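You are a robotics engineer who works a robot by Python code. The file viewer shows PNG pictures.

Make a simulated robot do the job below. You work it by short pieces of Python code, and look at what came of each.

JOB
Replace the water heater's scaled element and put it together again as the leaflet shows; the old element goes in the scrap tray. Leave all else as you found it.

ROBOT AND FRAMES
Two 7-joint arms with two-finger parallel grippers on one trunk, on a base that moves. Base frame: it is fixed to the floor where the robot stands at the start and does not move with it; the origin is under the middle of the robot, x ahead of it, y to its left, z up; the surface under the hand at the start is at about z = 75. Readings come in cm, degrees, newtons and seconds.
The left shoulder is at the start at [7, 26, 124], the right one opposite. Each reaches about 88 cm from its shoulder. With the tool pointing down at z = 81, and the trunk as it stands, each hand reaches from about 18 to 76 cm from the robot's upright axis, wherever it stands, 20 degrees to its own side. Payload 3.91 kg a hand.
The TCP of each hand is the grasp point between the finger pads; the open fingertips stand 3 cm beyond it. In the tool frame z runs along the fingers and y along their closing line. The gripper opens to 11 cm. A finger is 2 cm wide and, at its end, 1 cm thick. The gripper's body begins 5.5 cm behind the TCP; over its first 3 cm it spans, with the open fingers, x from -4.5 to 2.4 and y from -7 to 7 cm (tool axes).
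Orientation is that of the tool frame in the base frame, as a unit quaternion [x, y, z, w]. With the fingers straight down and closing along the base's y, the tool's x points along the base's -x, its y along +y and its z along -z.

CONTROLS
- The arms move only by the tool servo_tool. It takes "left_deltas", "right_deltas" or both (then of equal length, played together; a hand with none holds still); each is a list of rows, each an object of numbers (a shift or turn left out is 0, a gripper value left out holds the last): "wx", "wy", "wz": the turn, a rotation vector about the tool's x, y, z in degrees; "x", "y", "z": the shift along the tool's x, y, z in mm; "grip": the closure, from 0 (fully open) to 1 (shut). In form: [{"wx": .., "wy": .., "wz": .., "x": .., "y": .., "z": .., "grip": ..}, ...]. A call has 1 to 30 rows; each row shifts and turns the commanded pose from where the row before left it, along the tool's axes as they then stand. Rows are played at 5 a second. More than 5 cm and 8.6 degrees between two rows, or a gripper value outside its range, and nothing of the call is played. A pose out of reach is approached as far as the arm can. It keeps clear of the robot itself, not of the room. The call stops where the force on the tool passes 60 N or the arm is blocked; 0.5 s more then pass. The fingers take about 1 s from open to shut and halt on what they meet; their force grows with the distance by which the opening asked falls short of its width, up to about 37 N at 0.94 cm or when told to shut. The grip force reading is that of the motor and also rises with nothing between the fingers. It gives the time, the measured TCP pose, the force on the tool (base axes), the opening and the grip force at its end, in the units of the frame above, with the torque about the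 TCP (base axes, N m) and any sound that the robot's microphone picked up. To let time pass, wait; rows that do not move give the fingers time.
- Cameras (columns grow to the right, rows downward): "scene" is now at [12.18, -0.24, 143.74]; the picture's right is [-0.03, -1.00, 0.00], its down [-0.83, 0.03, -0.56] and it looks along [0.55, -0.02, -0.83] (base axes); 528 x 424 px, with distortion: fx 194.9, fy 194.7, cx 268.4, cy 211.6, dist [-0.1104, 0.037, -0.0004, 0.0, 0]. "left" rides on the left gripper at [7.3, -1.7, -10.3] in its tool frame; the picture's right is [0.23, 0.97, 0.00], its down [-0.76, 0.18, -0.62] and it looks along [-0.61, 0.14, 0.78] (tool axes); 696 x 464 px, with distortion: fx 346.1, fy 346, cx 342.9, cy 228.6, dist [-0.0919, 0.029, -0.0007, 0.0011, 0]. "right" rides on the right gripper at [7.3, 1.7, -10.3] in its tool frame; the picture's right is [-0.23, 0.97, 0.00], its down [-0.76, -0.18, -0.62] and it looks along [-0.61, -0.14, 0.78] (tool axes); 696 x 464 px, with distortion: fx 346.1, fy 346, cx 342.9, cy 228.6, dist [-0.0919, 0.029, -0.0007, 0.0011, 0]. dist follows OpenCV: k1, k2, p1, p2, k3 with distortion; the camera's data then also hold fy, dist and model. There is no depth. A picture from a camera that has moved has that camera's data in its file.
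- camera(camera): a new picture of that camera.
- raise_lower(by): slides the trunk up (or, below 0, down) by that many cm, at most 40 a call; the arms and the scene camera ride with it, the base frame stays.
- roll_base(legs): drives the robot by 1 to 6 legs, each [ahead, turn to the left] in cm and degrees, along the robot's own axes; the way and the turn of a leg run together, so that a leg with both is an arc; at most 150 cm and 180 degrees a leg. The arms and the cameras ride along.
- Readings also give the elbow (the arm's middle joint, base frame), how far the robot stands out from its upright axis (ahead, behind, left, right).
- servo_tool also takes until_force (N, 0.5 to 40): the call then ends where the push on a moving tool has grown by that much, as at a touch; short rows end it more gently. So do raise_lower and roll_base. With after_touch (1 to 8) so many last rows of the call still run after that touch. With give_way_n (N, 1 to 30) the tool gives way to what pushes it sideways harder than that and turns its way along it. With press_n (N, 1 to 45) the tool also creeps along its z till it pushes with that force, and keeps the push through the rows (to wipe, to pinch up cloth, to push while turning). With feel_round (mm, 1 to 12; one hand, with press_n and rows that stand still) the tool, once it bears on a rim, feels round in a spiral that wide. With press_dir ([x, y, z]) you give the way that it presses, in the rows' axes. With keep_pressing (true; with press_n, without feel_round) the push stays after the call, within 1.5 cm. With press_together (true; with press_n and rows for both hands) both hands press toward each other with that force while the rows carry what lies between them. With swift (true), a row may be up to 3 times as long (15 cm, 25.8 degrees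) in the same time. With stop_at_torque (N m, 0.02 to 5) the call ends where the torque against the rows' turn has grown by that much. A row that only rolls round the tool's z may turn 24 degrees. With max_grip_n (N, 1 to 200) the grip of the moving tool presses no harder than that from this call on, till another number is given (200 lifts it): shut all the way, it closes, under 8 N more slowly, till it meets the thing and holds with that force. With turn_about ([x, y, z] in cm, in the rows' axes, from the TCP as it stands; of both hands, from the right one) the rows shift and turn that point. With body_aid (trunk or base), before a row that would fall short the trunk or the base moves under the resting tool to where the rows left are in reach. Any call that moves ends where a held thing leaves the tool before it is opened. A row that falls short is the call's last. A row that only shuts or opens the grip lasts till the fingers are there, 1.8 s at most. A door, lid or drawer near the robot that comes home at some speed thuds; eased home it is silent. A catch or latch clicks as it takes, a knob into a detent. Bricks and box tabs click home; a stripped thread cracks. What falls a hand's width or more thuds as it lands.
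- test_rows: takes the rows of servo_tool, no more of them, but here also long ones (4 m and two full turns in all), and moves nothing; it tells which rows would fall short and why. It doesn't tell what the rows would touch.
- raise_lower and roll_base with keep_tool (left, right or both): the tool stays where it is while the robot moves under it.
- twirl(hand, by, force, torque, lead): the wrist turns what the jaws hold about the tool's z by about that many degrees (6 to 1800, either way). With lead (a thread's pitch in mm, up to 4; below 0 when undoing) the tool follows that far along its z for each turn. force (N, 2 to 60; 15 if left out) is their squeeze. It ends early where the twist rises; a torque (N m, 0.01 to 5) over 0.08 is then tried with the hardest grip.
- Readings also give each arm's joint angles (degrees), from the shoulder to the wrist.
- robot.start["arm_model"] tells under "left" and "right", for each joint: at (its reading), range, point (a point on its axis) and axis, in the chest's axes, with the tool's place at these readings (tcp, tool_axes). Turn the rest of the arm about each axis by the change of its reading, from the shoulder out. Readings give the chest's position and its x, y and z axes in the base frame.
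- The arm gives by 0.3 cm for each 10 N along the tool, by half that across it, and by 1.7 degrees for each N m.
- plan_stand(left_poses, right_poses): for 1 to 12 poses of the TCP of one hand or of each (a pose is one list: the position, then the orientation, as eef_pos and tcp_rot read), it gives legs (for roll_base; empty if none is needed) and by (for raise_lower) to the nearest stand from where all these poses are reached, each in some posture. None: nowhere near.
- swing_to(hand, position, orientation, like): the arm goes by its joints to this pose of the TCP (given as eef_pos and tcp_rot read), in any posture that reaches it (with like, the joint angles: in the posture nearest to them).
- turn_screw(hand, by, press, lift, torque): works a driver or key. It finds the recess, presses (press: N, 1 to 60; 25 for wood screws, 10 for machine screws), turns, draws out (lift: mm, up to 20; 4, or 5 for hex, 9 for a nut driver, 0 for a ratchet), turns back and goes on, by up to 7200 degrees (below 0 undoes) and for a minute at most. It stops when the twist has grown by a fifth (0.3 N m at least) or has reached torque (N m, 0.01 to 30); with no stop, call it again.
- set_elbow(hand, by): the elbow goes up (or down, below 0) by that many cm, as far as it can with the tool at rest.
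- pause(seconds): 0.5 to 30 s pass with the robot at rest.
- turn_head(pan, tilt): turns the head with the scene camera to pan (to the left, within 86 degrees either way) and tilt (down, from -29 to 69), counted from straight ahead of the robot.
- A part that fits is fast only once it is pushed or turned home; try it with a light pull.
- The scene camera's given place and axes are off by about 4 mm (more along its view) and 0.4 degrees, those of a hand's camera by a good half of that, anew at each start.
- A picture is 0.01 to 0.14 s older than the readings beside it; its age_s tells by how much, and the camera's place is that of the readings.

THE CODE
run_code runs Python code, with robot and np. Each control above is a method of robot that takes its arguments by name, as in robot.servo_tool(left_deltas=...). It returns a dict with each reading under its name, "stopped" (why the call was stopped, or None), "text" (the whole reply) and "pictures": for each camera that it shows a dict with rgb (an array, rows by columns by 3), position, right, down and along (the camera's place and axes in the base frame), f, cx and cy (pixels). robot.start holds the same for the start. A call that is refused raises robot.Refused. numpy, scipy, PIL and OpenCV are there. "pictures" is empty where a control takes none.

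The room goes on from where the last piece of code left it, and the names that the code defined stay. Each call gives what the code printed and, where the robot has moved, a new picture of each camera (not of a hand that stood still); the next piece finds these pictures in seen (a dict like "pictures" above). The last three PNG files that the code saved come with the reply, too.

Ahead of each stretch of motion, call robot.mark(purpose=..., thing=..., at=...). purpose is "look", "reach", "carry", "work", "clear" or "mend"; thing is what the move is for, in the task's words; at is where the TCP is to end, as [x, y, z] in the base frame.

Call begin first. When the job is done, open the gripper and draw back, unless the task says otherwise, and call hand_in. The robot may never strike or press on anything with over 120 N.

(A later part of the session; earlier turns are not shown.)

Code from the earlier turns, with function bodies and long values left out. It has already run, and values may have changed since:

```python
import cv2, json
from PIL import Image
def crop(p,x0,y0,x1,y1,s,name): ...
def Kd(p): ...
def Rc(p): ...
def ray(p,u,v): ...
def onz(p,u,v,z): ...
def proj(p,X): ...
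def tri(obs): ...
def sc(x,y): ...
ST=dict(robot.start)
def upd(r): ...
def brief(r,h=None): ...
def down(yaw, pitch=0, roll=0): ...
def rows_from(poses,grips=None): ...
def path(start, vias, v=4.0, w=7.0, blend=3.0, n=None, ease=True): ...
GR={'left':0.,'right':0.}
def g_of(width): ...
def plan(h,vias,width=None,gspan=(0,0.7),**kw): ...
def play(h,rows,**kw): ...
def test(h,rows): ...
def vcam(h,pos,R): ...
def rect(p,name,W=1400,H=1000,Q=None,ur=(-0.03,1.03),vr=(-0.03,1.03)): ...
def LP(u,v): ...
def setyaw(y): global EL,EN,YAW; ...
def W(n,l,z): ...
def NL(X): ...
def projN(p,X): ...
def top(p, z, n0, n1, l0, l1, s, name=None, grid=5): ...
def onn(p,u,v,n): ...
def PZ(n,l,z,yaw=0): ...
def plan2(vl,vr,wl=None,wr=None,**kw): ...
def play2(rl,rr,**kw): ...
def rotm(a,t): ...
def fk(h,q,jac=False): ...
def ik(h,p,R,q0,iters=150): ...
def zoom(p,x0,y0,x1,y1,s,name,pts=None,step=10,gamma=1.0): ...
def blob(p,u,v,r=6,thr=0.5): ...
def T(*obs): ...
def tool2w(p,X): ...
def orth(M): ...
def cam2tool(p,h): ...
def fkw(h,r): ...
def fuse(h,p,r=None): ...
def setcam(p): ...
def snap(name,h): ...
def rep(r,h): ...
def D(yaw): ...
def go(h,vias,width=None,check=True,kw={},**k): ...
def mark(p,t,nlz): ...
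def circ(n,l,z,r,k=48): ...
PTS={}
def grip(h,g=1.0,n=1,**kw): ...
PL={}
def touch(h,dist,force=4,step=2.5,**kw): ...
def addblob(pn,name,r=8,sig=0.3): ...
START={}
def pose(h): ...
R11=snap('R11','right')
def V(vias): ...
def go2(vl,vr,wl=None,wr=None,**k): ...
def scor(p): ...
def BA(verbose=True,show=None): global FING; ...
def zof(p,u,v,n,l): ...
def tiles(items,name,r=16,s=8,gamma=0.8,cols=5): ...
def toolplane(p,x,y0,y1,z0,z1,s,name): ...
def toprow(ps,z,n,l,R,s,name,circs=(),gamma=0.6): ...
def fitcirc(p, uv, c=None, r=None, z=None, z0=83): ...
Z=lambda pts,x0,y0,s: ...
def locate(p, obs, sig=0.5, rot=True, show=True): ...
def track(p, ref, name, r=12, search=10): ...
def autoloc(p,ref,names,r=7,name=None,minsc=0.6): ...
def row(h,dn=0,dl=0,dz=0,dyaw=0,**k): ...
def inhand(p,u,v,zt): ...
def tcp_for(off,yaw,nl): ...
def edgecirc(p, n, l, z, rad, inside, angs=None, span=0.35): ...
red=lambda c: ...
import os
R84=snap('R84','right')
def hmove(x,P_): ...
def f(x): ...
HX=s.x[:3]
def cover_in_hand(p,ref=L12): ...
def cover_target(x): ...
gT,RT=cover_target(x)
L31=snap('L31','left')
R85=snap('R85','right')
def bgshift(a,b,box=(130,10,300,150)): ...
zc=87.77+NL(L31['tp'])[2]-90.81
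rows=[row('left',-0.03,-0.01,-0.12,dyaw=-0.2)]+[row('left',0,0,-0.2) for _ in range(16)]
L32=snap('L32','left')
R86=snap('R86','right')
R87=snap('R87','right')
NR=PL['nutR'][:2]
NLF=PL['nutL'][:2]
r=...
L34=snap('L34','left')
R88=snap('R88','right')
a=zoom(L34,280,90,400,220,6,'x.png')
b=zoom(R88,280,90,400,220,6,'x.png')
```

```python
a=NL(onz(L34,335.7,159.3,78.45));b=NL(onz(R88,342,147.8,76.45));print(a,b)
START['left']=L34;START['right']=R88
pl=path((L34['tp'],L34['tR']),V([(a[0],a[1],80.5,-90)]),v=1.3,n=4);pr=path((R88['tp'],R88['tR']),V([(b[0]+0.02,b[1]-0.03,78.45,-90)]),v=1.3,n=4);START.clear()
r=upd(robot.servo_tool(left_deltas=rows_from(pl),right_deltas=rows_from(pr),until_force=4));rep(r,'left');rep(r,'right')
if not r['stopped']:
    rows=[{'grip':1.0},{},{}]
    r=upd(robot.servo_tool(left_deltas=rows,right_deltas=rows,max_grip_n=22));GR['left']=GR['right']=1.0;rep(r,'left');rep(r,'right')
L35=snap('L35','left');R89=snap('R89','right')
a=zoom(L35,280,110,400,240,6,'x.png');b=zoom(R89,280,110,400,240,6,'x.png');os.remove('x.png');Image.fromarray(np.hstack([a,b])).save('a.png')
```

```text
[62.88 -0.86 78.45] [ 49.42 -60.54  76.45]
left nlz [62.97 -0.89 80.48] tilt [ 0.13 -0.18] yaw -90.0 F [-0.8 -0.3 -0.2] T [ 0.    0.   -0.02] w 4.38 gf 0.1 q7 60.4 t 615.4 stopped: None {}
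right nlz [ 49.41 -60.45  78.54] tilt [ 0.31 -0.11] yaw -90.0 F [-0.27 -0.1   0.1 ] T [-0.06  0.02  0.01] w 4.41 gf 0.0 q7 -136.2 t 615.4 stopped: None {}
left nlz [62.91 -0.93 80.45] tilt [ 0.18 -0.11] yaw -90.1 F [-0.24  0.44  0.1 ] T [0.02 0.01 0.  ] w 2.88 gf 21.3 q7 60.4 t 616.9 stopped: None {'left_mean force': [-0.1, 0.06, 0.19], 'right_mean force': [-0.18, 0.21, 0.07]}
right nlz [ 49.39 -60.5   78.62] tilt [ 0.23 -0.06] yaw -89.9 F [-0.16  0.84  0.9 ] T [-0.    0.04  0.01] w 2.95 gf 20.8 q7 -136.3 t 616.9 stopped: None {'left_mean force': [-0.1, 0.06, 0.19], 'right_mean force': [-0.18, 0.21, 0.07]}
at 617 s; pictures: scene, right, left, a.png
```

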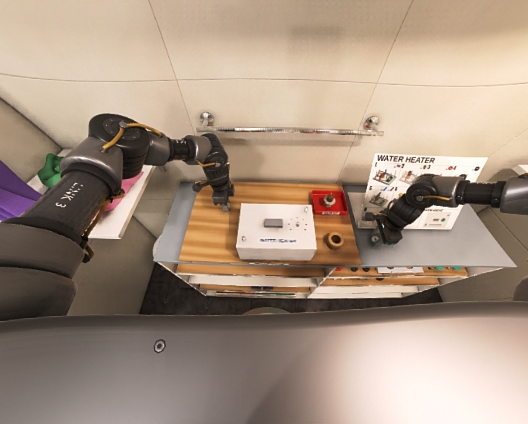

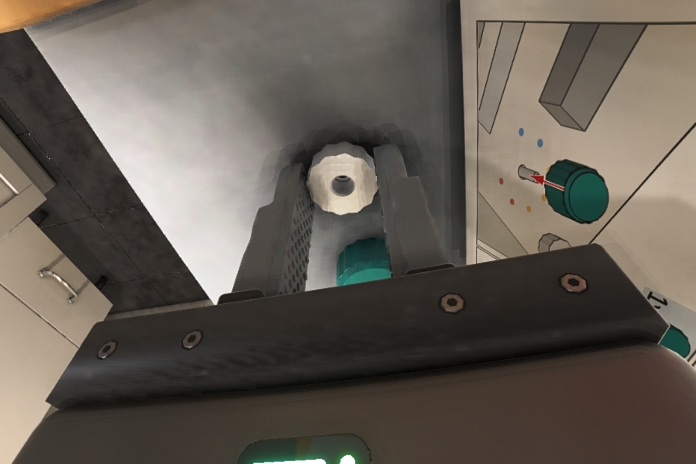

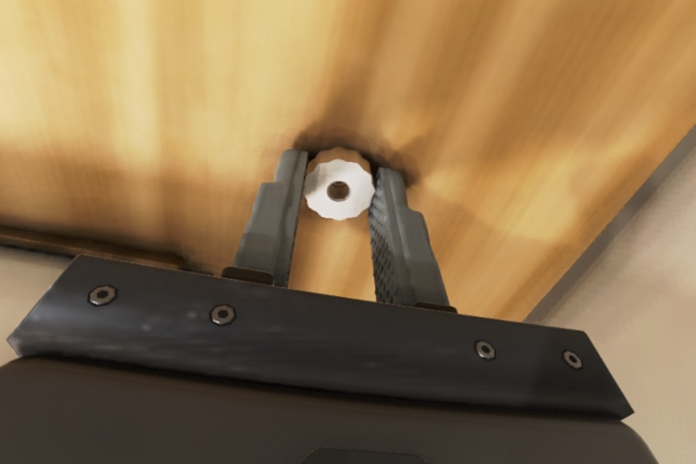

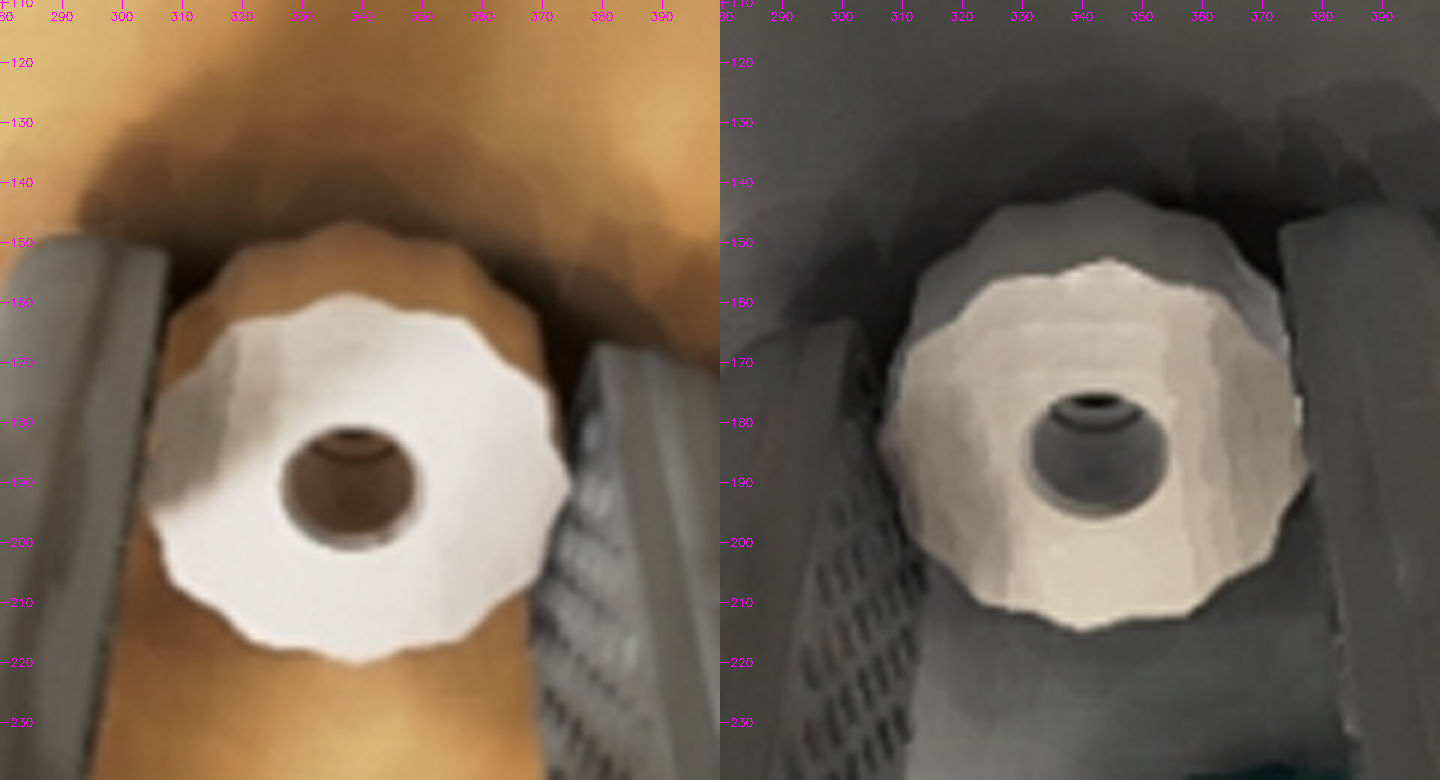

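```python
NRT=inhand(R89,342.3,185.4,2.1);NLT=inhand(L35,338.2,190.8,2.0);print(NRT,NLT)
SR=hmove(HX,PTS['studR']);SL=hmove(HX,PTS['studL'])
tR_=tcp_for(NRT,-90,SR[:2]);tL_=tcp_for(NLT,-90,SL[:2])
mark('carry','rear right cover nut',(*tR_,91.7))
r=go2([(62.9,-0.9,86,-90),(54,-2,96,-90),(45,-4,97.5,-90)],[(49.4,-60.5,86,-90),(50.5,-53,95,-90),(*tR_,98,-90),(*tR_,97.3,-90)],None,None,v=3.8,blend=1.8)
R90=snap('R90','right');_=zoom(R90,180,20,420,230,5,'a.png',pts=proj(R90,[W(*hmove(HX,PTS[k])) for k in ['studR','shaft']+['dot%d'%i for i in range(7)]]))
```

```text
[-0.03  0.01  2.1 ] [-0.   -0.03  2.  ]
left nlz [44.95 -4.23 97.69] tilt [-0.2   0.25] yaw -89.5 F [ 0.78  0.74 -0.2 ] T [-0.02 -0.02  0.03] w 2.88 gf 21.4 q7 102.5 t 620.1 stopped: None {}
right nlz [ 54.78 -31.33  97.19] tilt [ 0.24 -0.04] yaw -89.9 F [-0.11  0.49 -0.4 ] T [ 0.03 -0.03 -0.01] w 2.95 gf 20.4 q7 -91.4 t 620.1 stopped: None {}
at 620 s; pictures: scene, right, left, a.png
```

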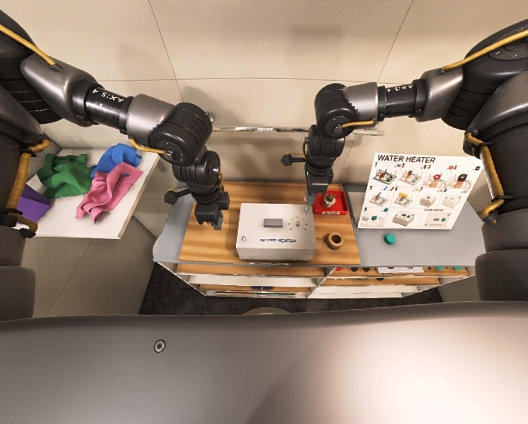

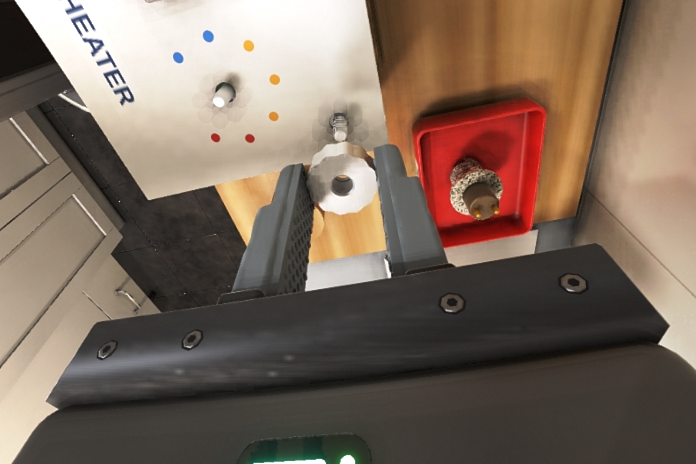

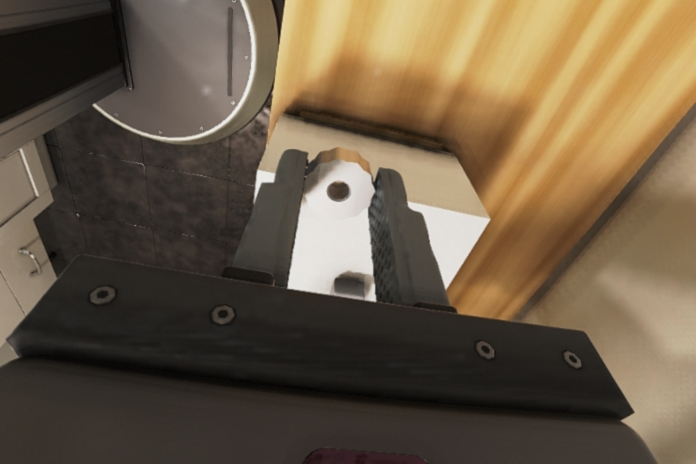

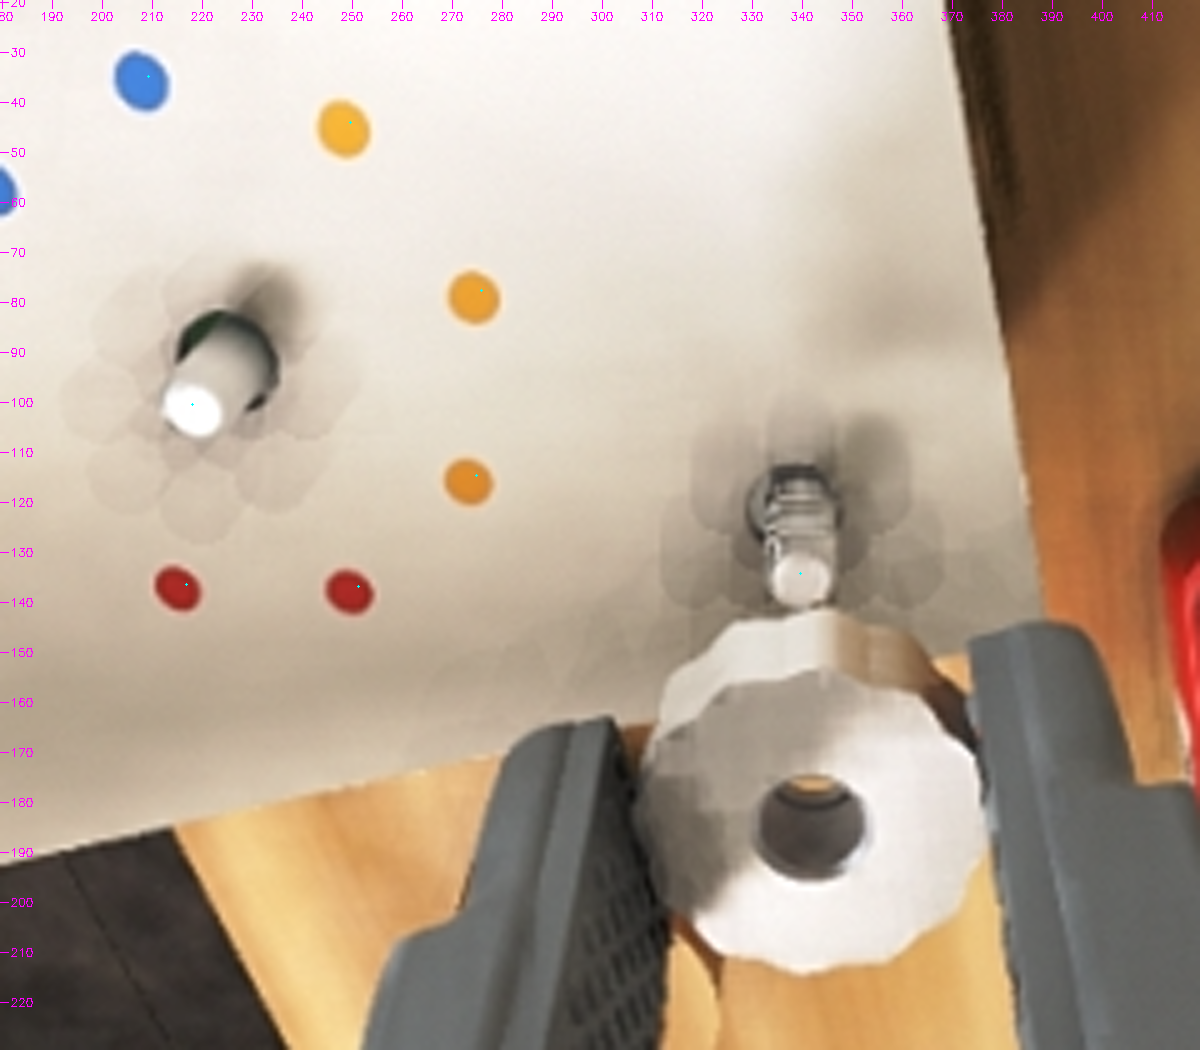

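```python
for i in range(7):
    u,v=proj(R90,W(*hmove(HX,PTS['dot%d'%i])))[0];b=blob(R90,u-1.3,v+1,8);b=blob(R90,*b,8);PTS['d%d'%i]=NL(onz(R90,*b,87.77))
PTS['sR']=NL(onz(R90,339.7,135.7,89.73));PTS['sh']=NL(onz(R90,218.2,101.7,89.26));print(PTS['sR'],PTS['sh'],NL(tool2w(R90,NRT)))
def locdots(p,ids=range(7),r=9):
    ob=[]
    for i in ids:
        u,v=proj(p,W(*PTS['d%d'%i]))[0];b=blob(p,u,v,r);b=blob(p,*b,r);ob.append(('d%d'%i,*b))
    locate(p,ob,0.3)
dn,dl=(PTS['sR']-NL(tool2w(R90,NRT)))[:2]*0.7
r=play('right',[row('right',dn/4,dl/4,dz) for dz in(-0.7,-1.1,-1.1,-0.7)]);rep(r,'right')
R91=snap('R91','right');locdots(R91,[1,2,3,4,5,6]);print('nut',NL(tool2w(R91,NRT)),'stud',PTS['sR'])
```

```text
[ 54.64 -31.46  89.73] [ 48.78 -28.24  89.26] [ 54.8  -31.36  95.09]
right nlz [ 54.6  -31.25  93.34] tilt [ 0.24 -0.04] yaw -89.9 F [-0.19 -0.9  -0.2 ] T [-0.04  0.01 -0.02] w 2.95 gf 20.3 q7 -92.5 t 621.3 stopped: None {}
tp [ 54.63 -31.26  93.39] corr [ 0.03 -0.01  0.05] [-0.  0.  0.] res px [ 0.   0.1  0.1  0.   0.   0.  -0.  -0.   0.   0.  -0.1 -0. ]
nut [ 54.65 -31.29  91.29] stud [ 54.64 -31.46  89.73]
at 621 s; pictures: scene, right
```

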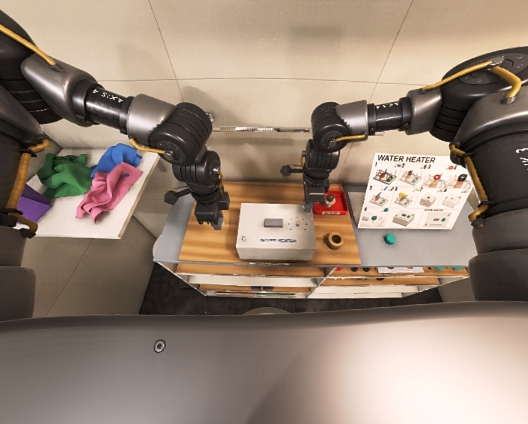

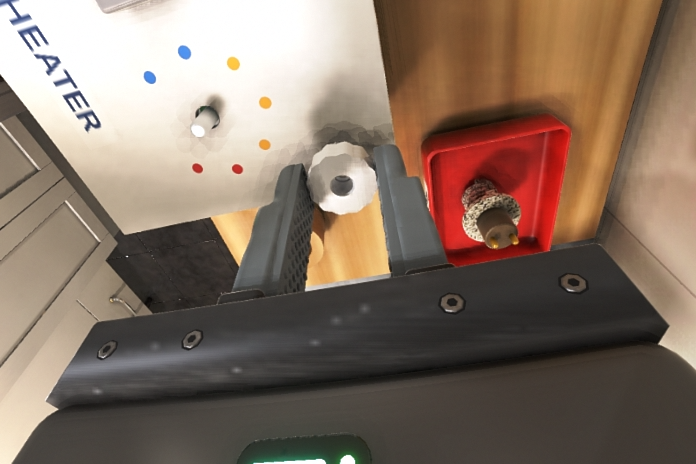

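```python
mark('work','rear right cover nut',(*tR_,91.1))
rows=[row('right',0,-0.13,0)]+[row('right',0,0,-0.18) for _ in range(13)]
r=play('right',rows,until_force=3.5);rep(r,'right')
R92=snap('R92','right');locdots(R92,[1,2,3,4,5,6],10);print('nut',NL(tool2w(R92,NRT)),'stud',PTS['sR'])
_=zoom(R92,280,110,400,240,6,'a.png')
```

```text
right nlz [ 54.55 -31.41  91.76] tilt [ 0.22 -0.07] yaw -89.9 F [ 0.07 -0.8   0.  ] T [ 0.02  0.04 -0.02] w 2.95 gf 20.7 q7 -93.3 t 624.2 stopped: stopped in row 12 (right hand): the force on the tool changed by as much as was asked; the commanded pose now lies on the row's line, as far along as the tool got {'stopped in row 12 (right hand)': "the force on the tool changed by as much as was asked; the commanded pose now lies on the row's line, as far along as the tool got"}
tp [ 54.62 -31.39  91.83] corr [0.07 0.02 0.07] [0.   0.01 0.01] res px [ 0.   0.1  0.1  0.   0.  -0.  -0.  -0.1 -0.  -0.  -0.1  0. ]
nut [ 54.64 -31.42  89.73] stud [ 54.64 -31.46  89.73]
at 624 s; pictures: scene, right, a.png
```

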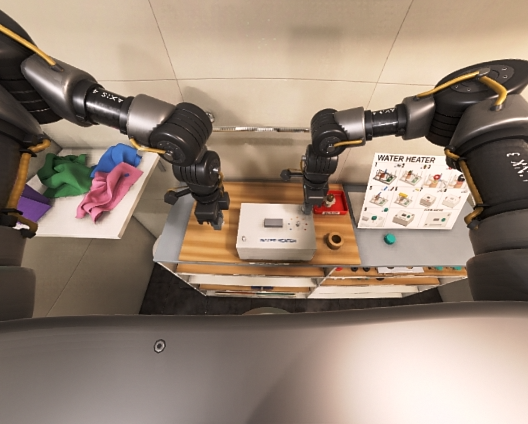

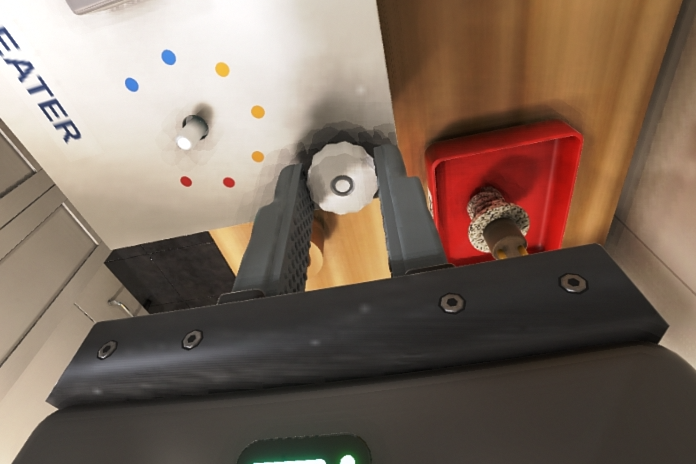

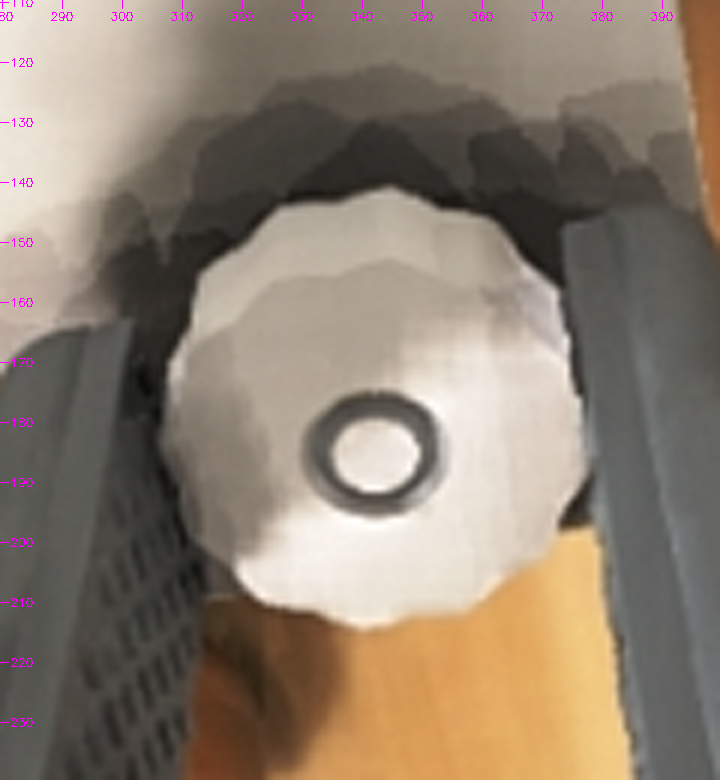

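```python
r=upd(robot.twirl(hand='right',by=1800,force=18,torque=0.35,lead=1.35));rep(r,'right')
R93=snap('R93','right');_=zoom(R93,280,110,400,240,6,'a.png')
```

```text
right nlz [ 54.6  -31.36  91.36] tilt [-0.64 -0.  ] yaw 19.5 F [-0.17 -0.14 -0.1 ] T [-0.01 -0.    0.02] w 4.51 gf 0.0 q7 152.6 t 685.0 stopped: None {'left_mean force': [-0.22, -0.13, -0.29], 'right_mean force': [-0.21, -0.02, -0.02], 'fingers rolled': 1150.0, 'strokes': 7}
at 685 s; pictures: scene, right, a.png
```

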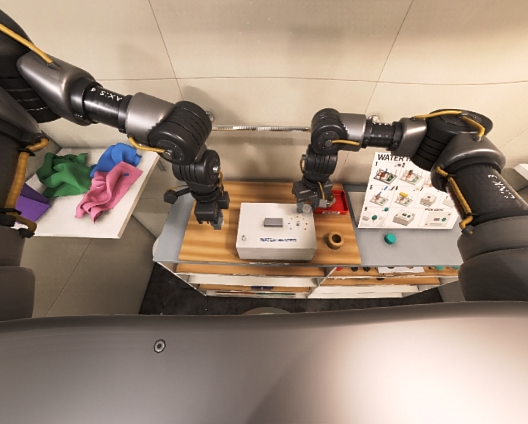

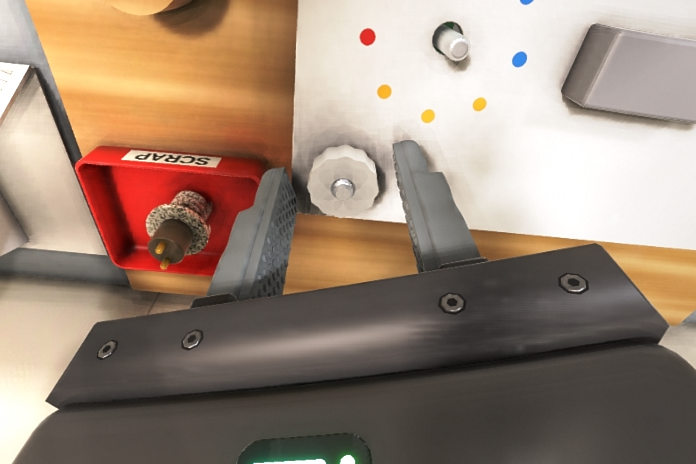

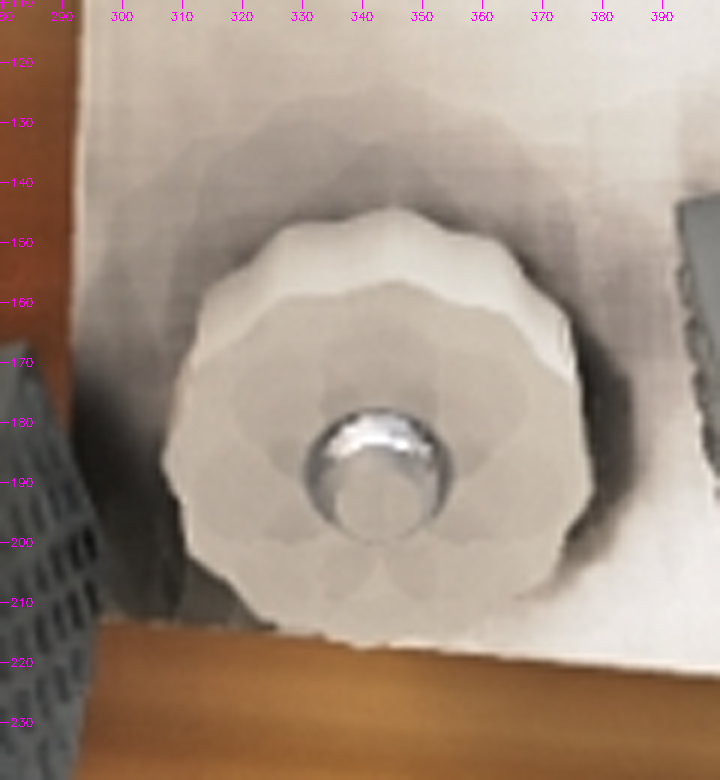

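```python
r=upd(robot.twirl(hand='right',by=900,force=18,torque=0.35,lead=1.35));rep(r,'right')
R94=snap('R94','right')
a=zoom(R11,280,110,400,240,6,'x.png');b=zoom(R94,280,110,400,240,6,'x.png');os.remove('x.png');Image.fromarray(np.hstack([a,b])).save('a.png')
```

```text
right nlz [ 54.72 -31.38  91.38] tilt [-0.98 -0.32] yaw 177.5 F [-0.37  0.39  0.4 ] T [ 0.03 -0.01  0.03] w 4.52 gf 0.1 q7 -5.0 t 742.3 stopped: the twist at the wrist rose to the torque asked for {'left_mean force': [0.06, -0.18, -0.1], 'right_mean force': [0.29, 0.08, 0.12], 'fingers rolled': 622.0, 'strokes': 6}
at 742 s; pictures: scene, right, a.png
```

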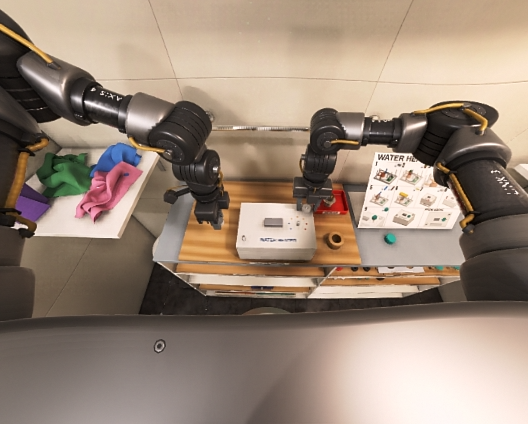

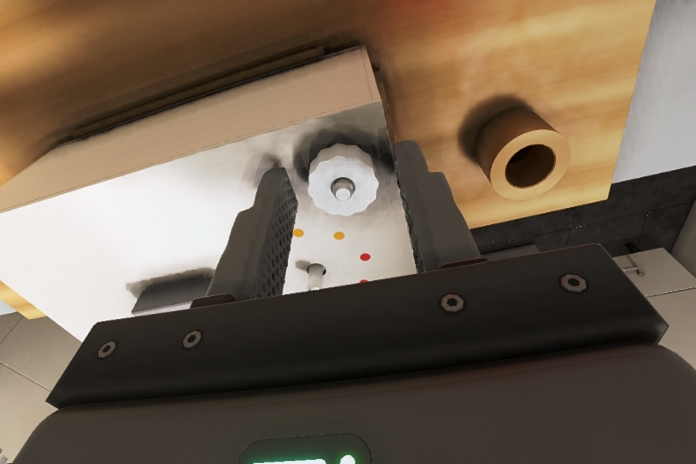

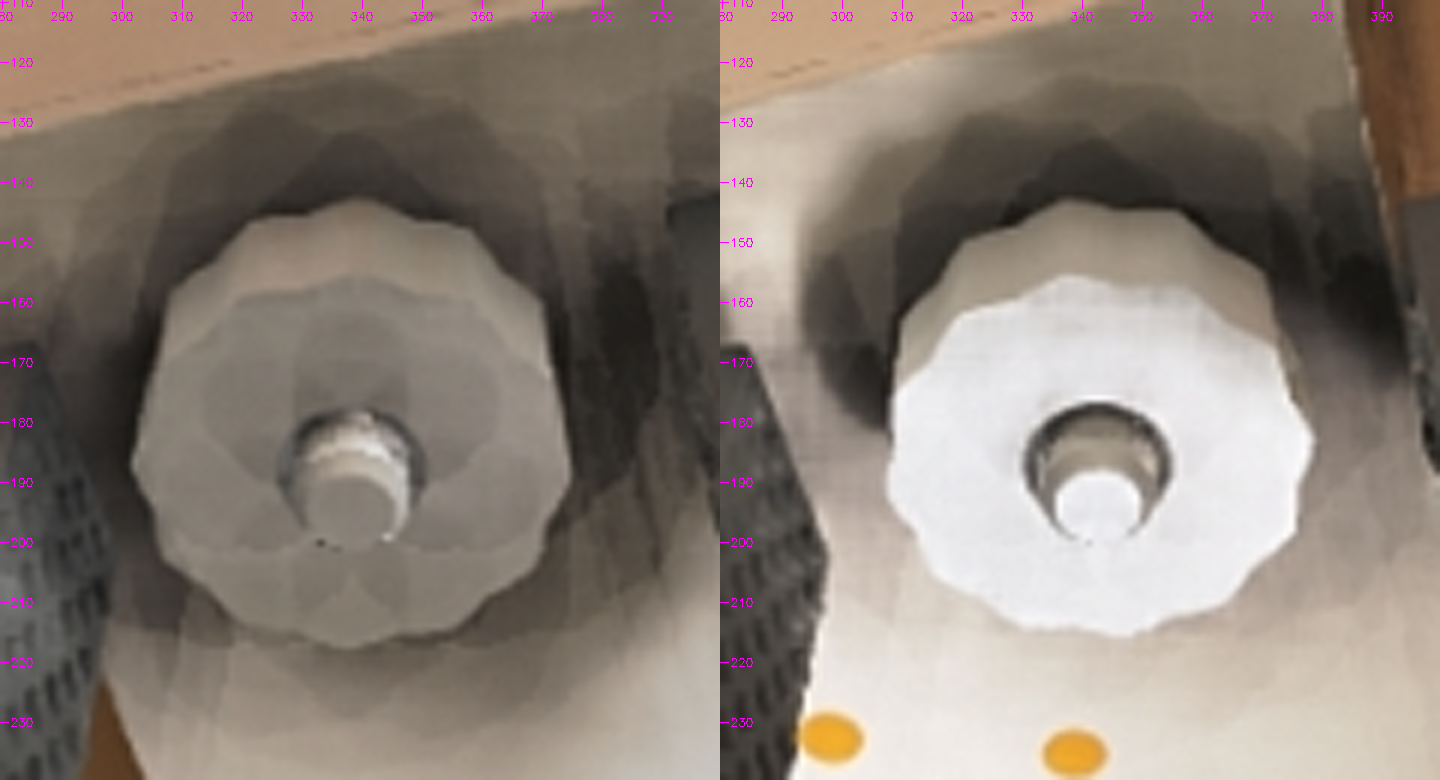

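```python
print({k:np.round(PTS[k],2) for k in ['studL','sR','sh','shaft','studR']})
print(PL)
pL=snap('L36','left'); pR=snap('R95','right')
Image.fromarray(pL['rgb']).save('a.png'); Image.fromarray(pR['rgb']).save('b.png')
ps=robot.camera(camera='scene')['pictures']['scene']; Image.fromarray(cv2.resize(ps['rgb'],None,fx=2,fy=2,interpolation=cv2.INTER_CUBIC)).save('c.png')
```

```text
{'studL': array([ 43.18, -10.82,  89.75]), 'sR': array([ 54.64, -31.46,  89.73]), 'sh': array([ 48.78, -28.24,  89.26]), 'shaft': array([ 48.83, -28.03,  89.27]), 'studR': array([ 54.67, -31.24,  89.73])}
{'knob': array([ 49.72, -66.57,  78.35]), 'nutR': array([ 49.49, -60.43,  78.5 ]), 'nutL': array([62.98, -0.86, 80.65]), 'cover': array([49.83,  7.09, 90.03]), 'blue': array([ 55.03, -47.07,  80.08]), 'brown': array([ 55.24, -41.48,  80.09]), 'ring': array([ 44.24, -56.51,  79.09]), 'seal': array([ 62.51, -22.02,  80.11])}
at 742 s; pictures: a.png, b.png, c.png
```

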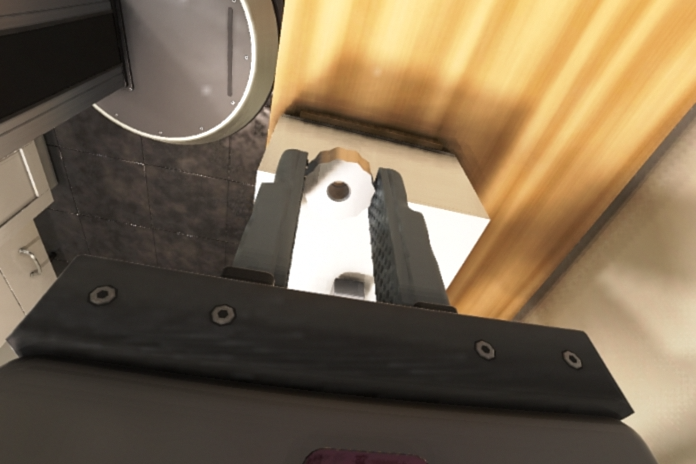

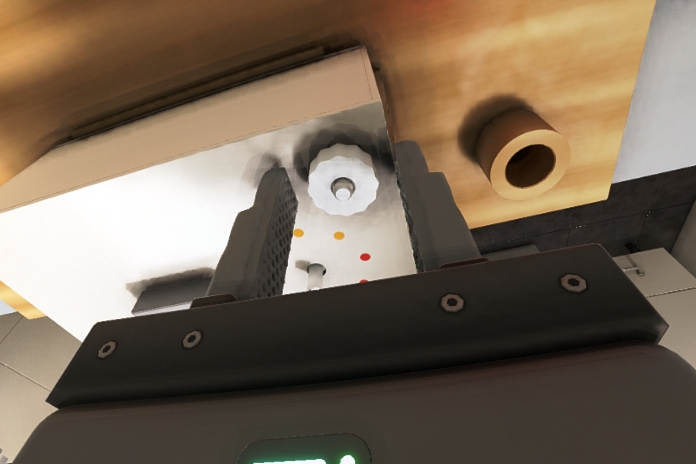

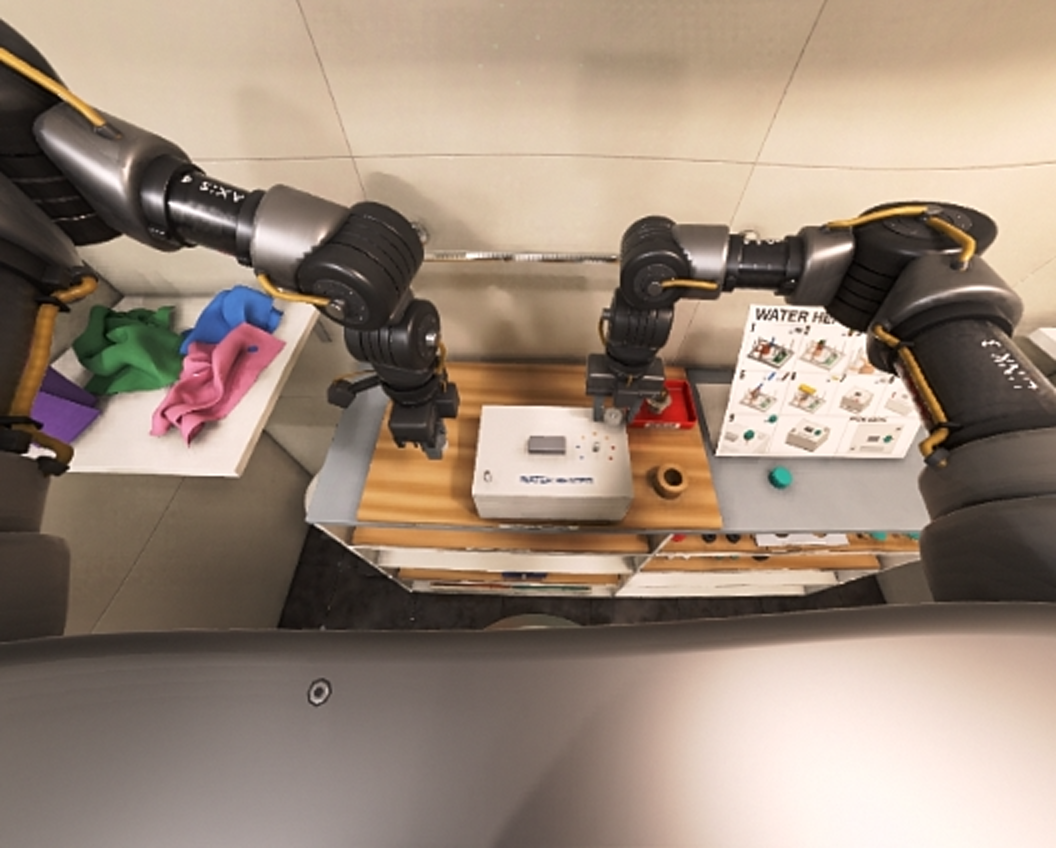

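```python
GR['right']=g_of(ST['right_gripper_width'])
vl=[(tL_[0],tL_[1],97.3,-90)]
vr=[(54.72,-31.38,97.0,177.5),(49.0,-50,97.0,130),(49.0,-64.5,89.0,90)]
rl,rr=plan2(V(vl),V(vr),None,5.4)
print(len(rl),len(rr))
print(robot.test_rows(left_deltas=rl[:30],right_deltas=rr[:30])['text'])
for r_ in rr: print({k:round(v,2) for k,v in r_.items()})
```

```text
18 18
every row is in reach
{'x': -0.09, 'y': 0.03, 'z': -5.36, 'wx': 0.03, 'wy': 0.09, 'wz': 0.0, 'grip': 0.58}
{'x': -0.23, 'y': 0.09, 'z': -16.08, 'wx': 0.1, 'wy': 0.28, 'wz': 0.01, 'grip': 0.58}
{'x': -1.0, 'y': 3.09, 'z': -22.47, 'wx': 0.15, 'wy': 0.39, 'wz': 0.77, 'grip': 0.57}
{'x': -4.24, 'y': 17.1, 'z': -12.16, 'wx': 0.09, 'wy': 0.21, 'wz': 4.3, 'grip': 0.56}
{'x': -4.59, 'y': 27.34, 'z': -0.04, 'wx': 0.0, 'wy': 0.0, 'wz': 6.76, 'grip': 0.56}
{'x': -1.34, 'y': 27.72, 'z': 0.0, 'wx': 0.0, 'wy': 0.0, 'wz': 6.77, 'grip': 0.55}
{'x': 1.94, 'y': 27.69, 'z': 0.0, 'wx': 0.0, 'wy': 0.0, 'wz': 6.77, 'grip': 0.54}
{'x': 5.18, 'y': 27.27, 'z': 0.0, 'wx': 0.0, 'wy': 0.0, 'wz': 6.77, 'grip': 0.54}
{'x': 8.36, 'y': 26.47, 'z': 0.0, 'wx': 0.0, 'wy': 0.0, 'wz': 6.77, 'grip': 0.53}
{'x': 11.84, 'y': 24.69, 'z': 1.19, 'wx': 0.0, 'wy': 0.0, 'wz': 6.77, 'grip': 0.53}
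{'x': 16.82, 'y': 19.0, 'z': 8.64, 'wx': 0.0, 'wy': 0.0, 'wz': 6.76, 'grip': 0.52}
{'x': 20.01, 'y': 14.08, 'z': 13.48, 'wx': 0.0, 'wy': 0.0, 'wz': 6.75, 'grip': 0.51}
{'x': 21.53, 'y': 11.62, 'z': 13.5, 'wx': 0.0, 'wy': 0.0, 'wz': 6.75, 'grip': 0.51}
{'x': 22.75, 'y': 9.01, 'z': 13.5, 'wx': 0.0, 'wy': 0.0, 'wz': 6.75, 'grip': 0.51}
{'x': 22.47, 'y': 5.96, 'z': 12.82, 'wx': 0.0, 'wy': 0.0, 'wz': 6.41, 'grip': 0.51}
{'x': 16.81, 'y': 2.49, 'z': 9.37, 'wx': 0.0, 'wy': 0.0, 'wz': 4.69, 'grip': 0.51}
{'x': 10.17, 'y': 0.67, 'z': 5.62, 'wx': 0.0, 'wy': 0.0, 'wz': 2.81, 'grip': 0.51}
{'x': 3.4, 'y': 0.06, 'z': 1.87, 'wx': 0.0, 'wy': 0.0, 'wz': 0.94, 'grip': 0.51}
at 742 s; pictures: scene
```

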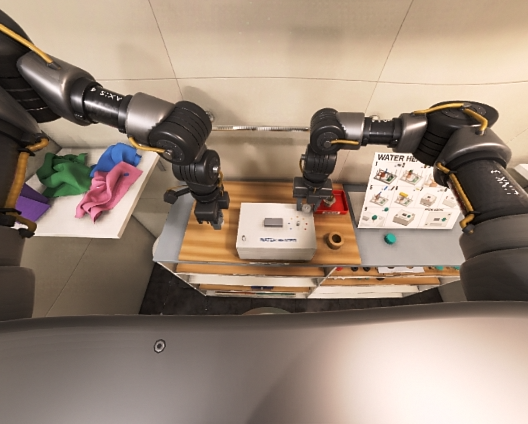

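```python
mark('carry','left thumb nut',(tL_[0],tL_[1],97.3))
r=play2(rl,rr);rep(r,'left');rep(r,'right')
pL=snap('L37','left'); pR=snap('R96','right')
pts=proj(pL,[W(*SL)])
print(pts, NL(pL['tp']))
zoom(pL,280,90,400,230,7,'a.png',pts=pts)
```

```text
left nlz [ 43.12 -11.05  97.19] tilt [-0.16 -0.18] yaw -90.0 F [ 0.06 -0.58 -0.8 ] T [-0.01 -0.04  0.  ] w 2.88 gf 21.2 q7 110.5 t 746.9 stopped: None {}
right nlz [ 48.89 -64.34  88.94] tilt [0.18 0.07] yaw 90.0 F [-0.68  0.2  -0.4 ] T [-0.02  0.01  0.02] w 5.34 gf 0.2 q7 42.9 t 746.9 stopped: None {}
[[339.92 134.98]] [ 43.12 -11.05  97.19]
at 747 s; pictures: scene, right, left, a.png
```

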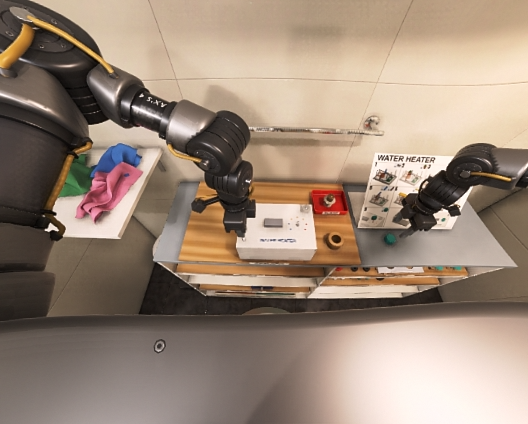

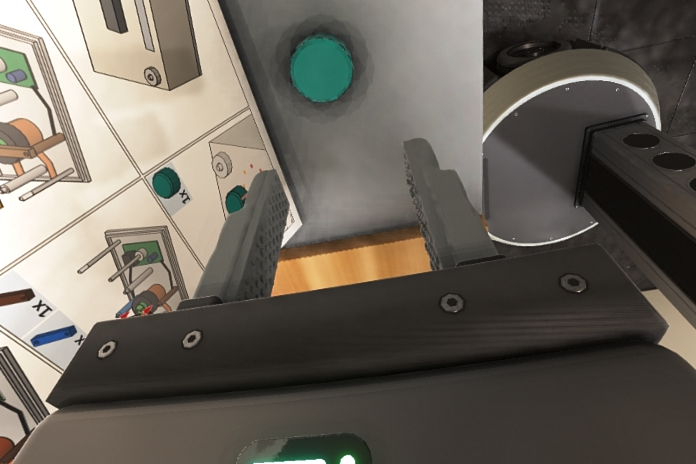

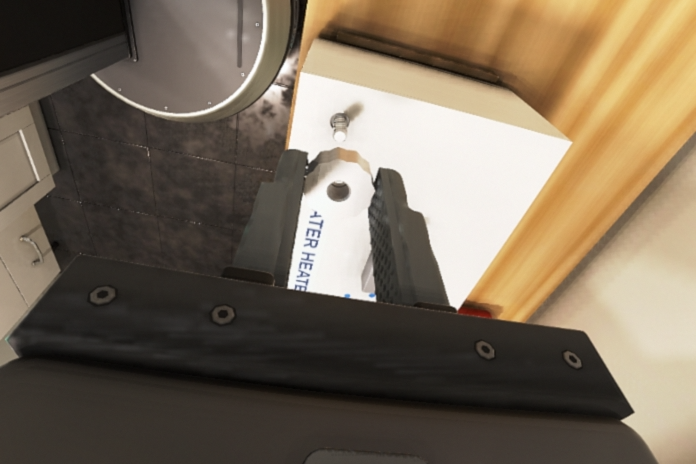

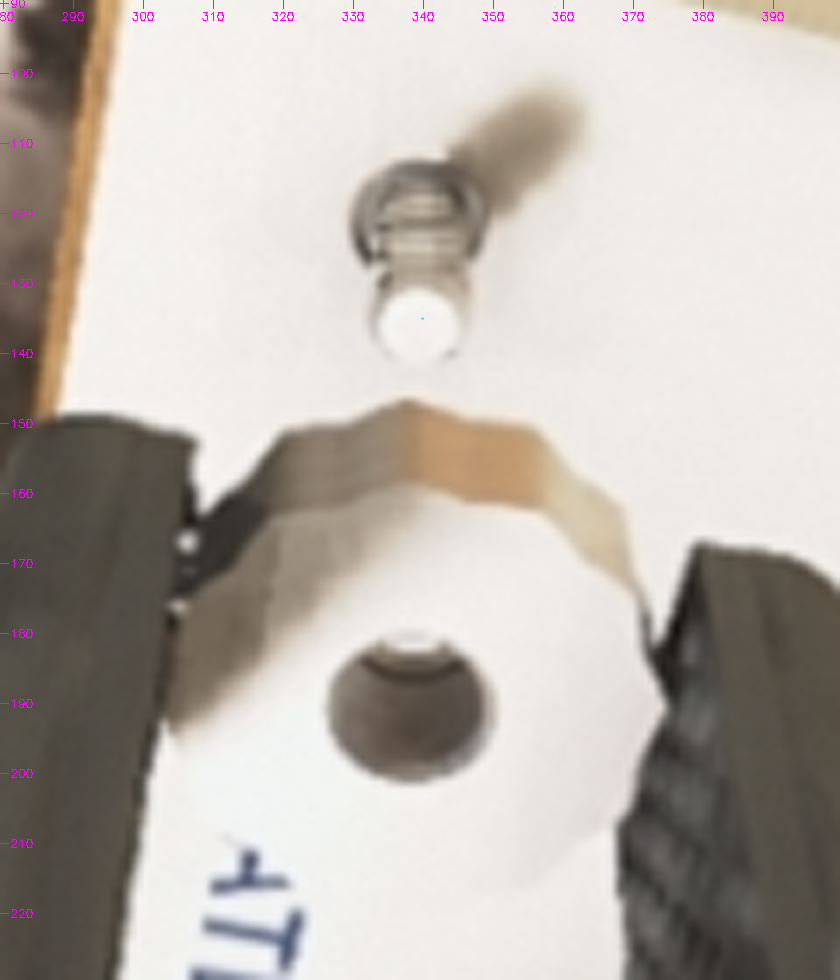

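```python
S_=NL(onz(pL,339.3,136.1,89.74)); print(S_)
print('hole',NL(onz(pL,339.6,121.5,87.77)))
for zt in (1.8,2.0,2.2): print(zt,inhand(pL,338.2,190.7,zt))
print('nut now',NL(tool2w(pL,NLT)))
```

```text
[ 43.08 -11.06  89.74]
hole [ 43.07 -11.02  87.77]
1.8 [ 0.12 -0.05  1.8 ]
2.0 [ 0.   -0.03  2.  ]
2.2 [-0.12 -0.    2.2 ]
nut now [ 43.09 -11.06  95.19]
at 747 s; pictures: none, as the robot has not moved
```

```python
SL=np.array([43.08,-11.05,89.74])
mark('carry','left thumb nut',(43.1,-11.03,91.75))
r=play('left',[row('left',0,0.0,dz) for dz in (-0.6,-1.3,-1.3,-0.6)]);rep(r,'left')
pL=snap('L38','left')
print('nut now',NL(tool2w(pL,NLT)), 'err',SL[:2]-NL(tool2w(pL,NLT))[:2])
zoom(pL,280,110,400,230,7,'a.png',pts=proj(pL,[W(*SL),W(SL[0],SL[1],87.77)]))
```

```text
left nlz [ 43.11 -10.99  93.33] tilt [-0.18 -0.19] yaw -90.0 F [0.46 1.   0.3 ] T [-0.01  0.04 -0.03] w 2.88 gf 21.7 q7 108.8 t 748.1 stopped: None {}
nut now [ 43.08 -11.    91.33] err [-0.   -0.05]
at 748 s; pictures: scene, left, a.png
```

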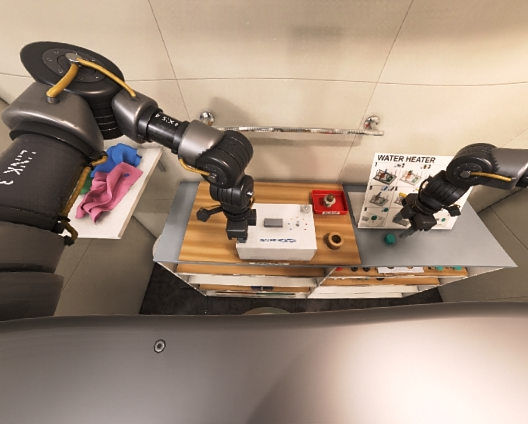

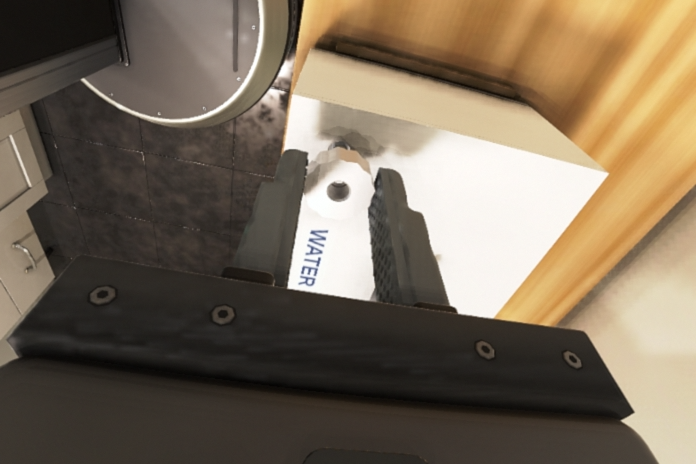

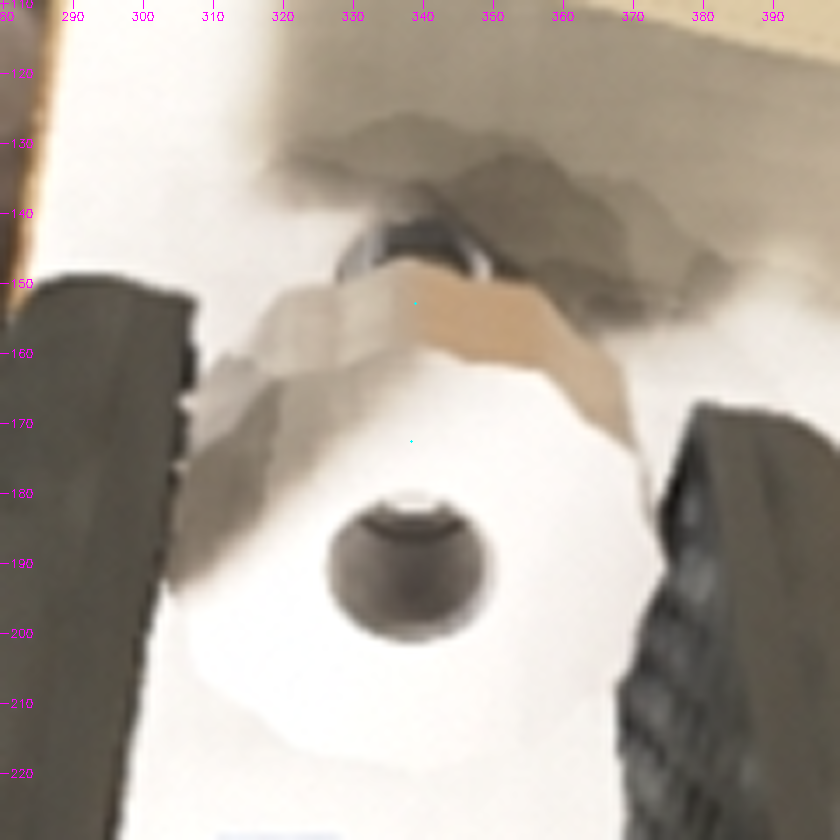

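```python
rows=[row('left',0,-0.02,-0.18),row('left',0,-0.02,-0.18)]+[row('left',0,0,-0.18)]*10
r=play('left',rows,until_force=3.5);rep(r,'left')
pL=snap('L39','left')
print('nut now',NL(tool2w(pL,NLT)))
zoom(pL,280,110,400,230,7,'a.png',pts=proj(pL,[W(*SL),W(SL[0],SL[1],87.77)]))
```

```text
left nlz [ 43.13 -10.96  91.83] tilt [-0.2  -0.17] yaw -90.0 F [-0.92  0.64  1.3 ] T [-0.02 -0.01 -0.02] w 2.88 gf 21.5 q7 107.8 t 750.7 stopped: stopped in row 10 (left hand): the force on the tool changed by as much as was asked; the commanded pose now lies on the row's line, as far along as the tool got {'stopped in row 10 (left hand)': "the force on the tool changed by as much as was asked; the commanded pose now lies on the row's line, as far along as the tool got"}
nut now [ 43.1  -10.97  89.83]
at 751 s; pictures: scene, left, a.png
```

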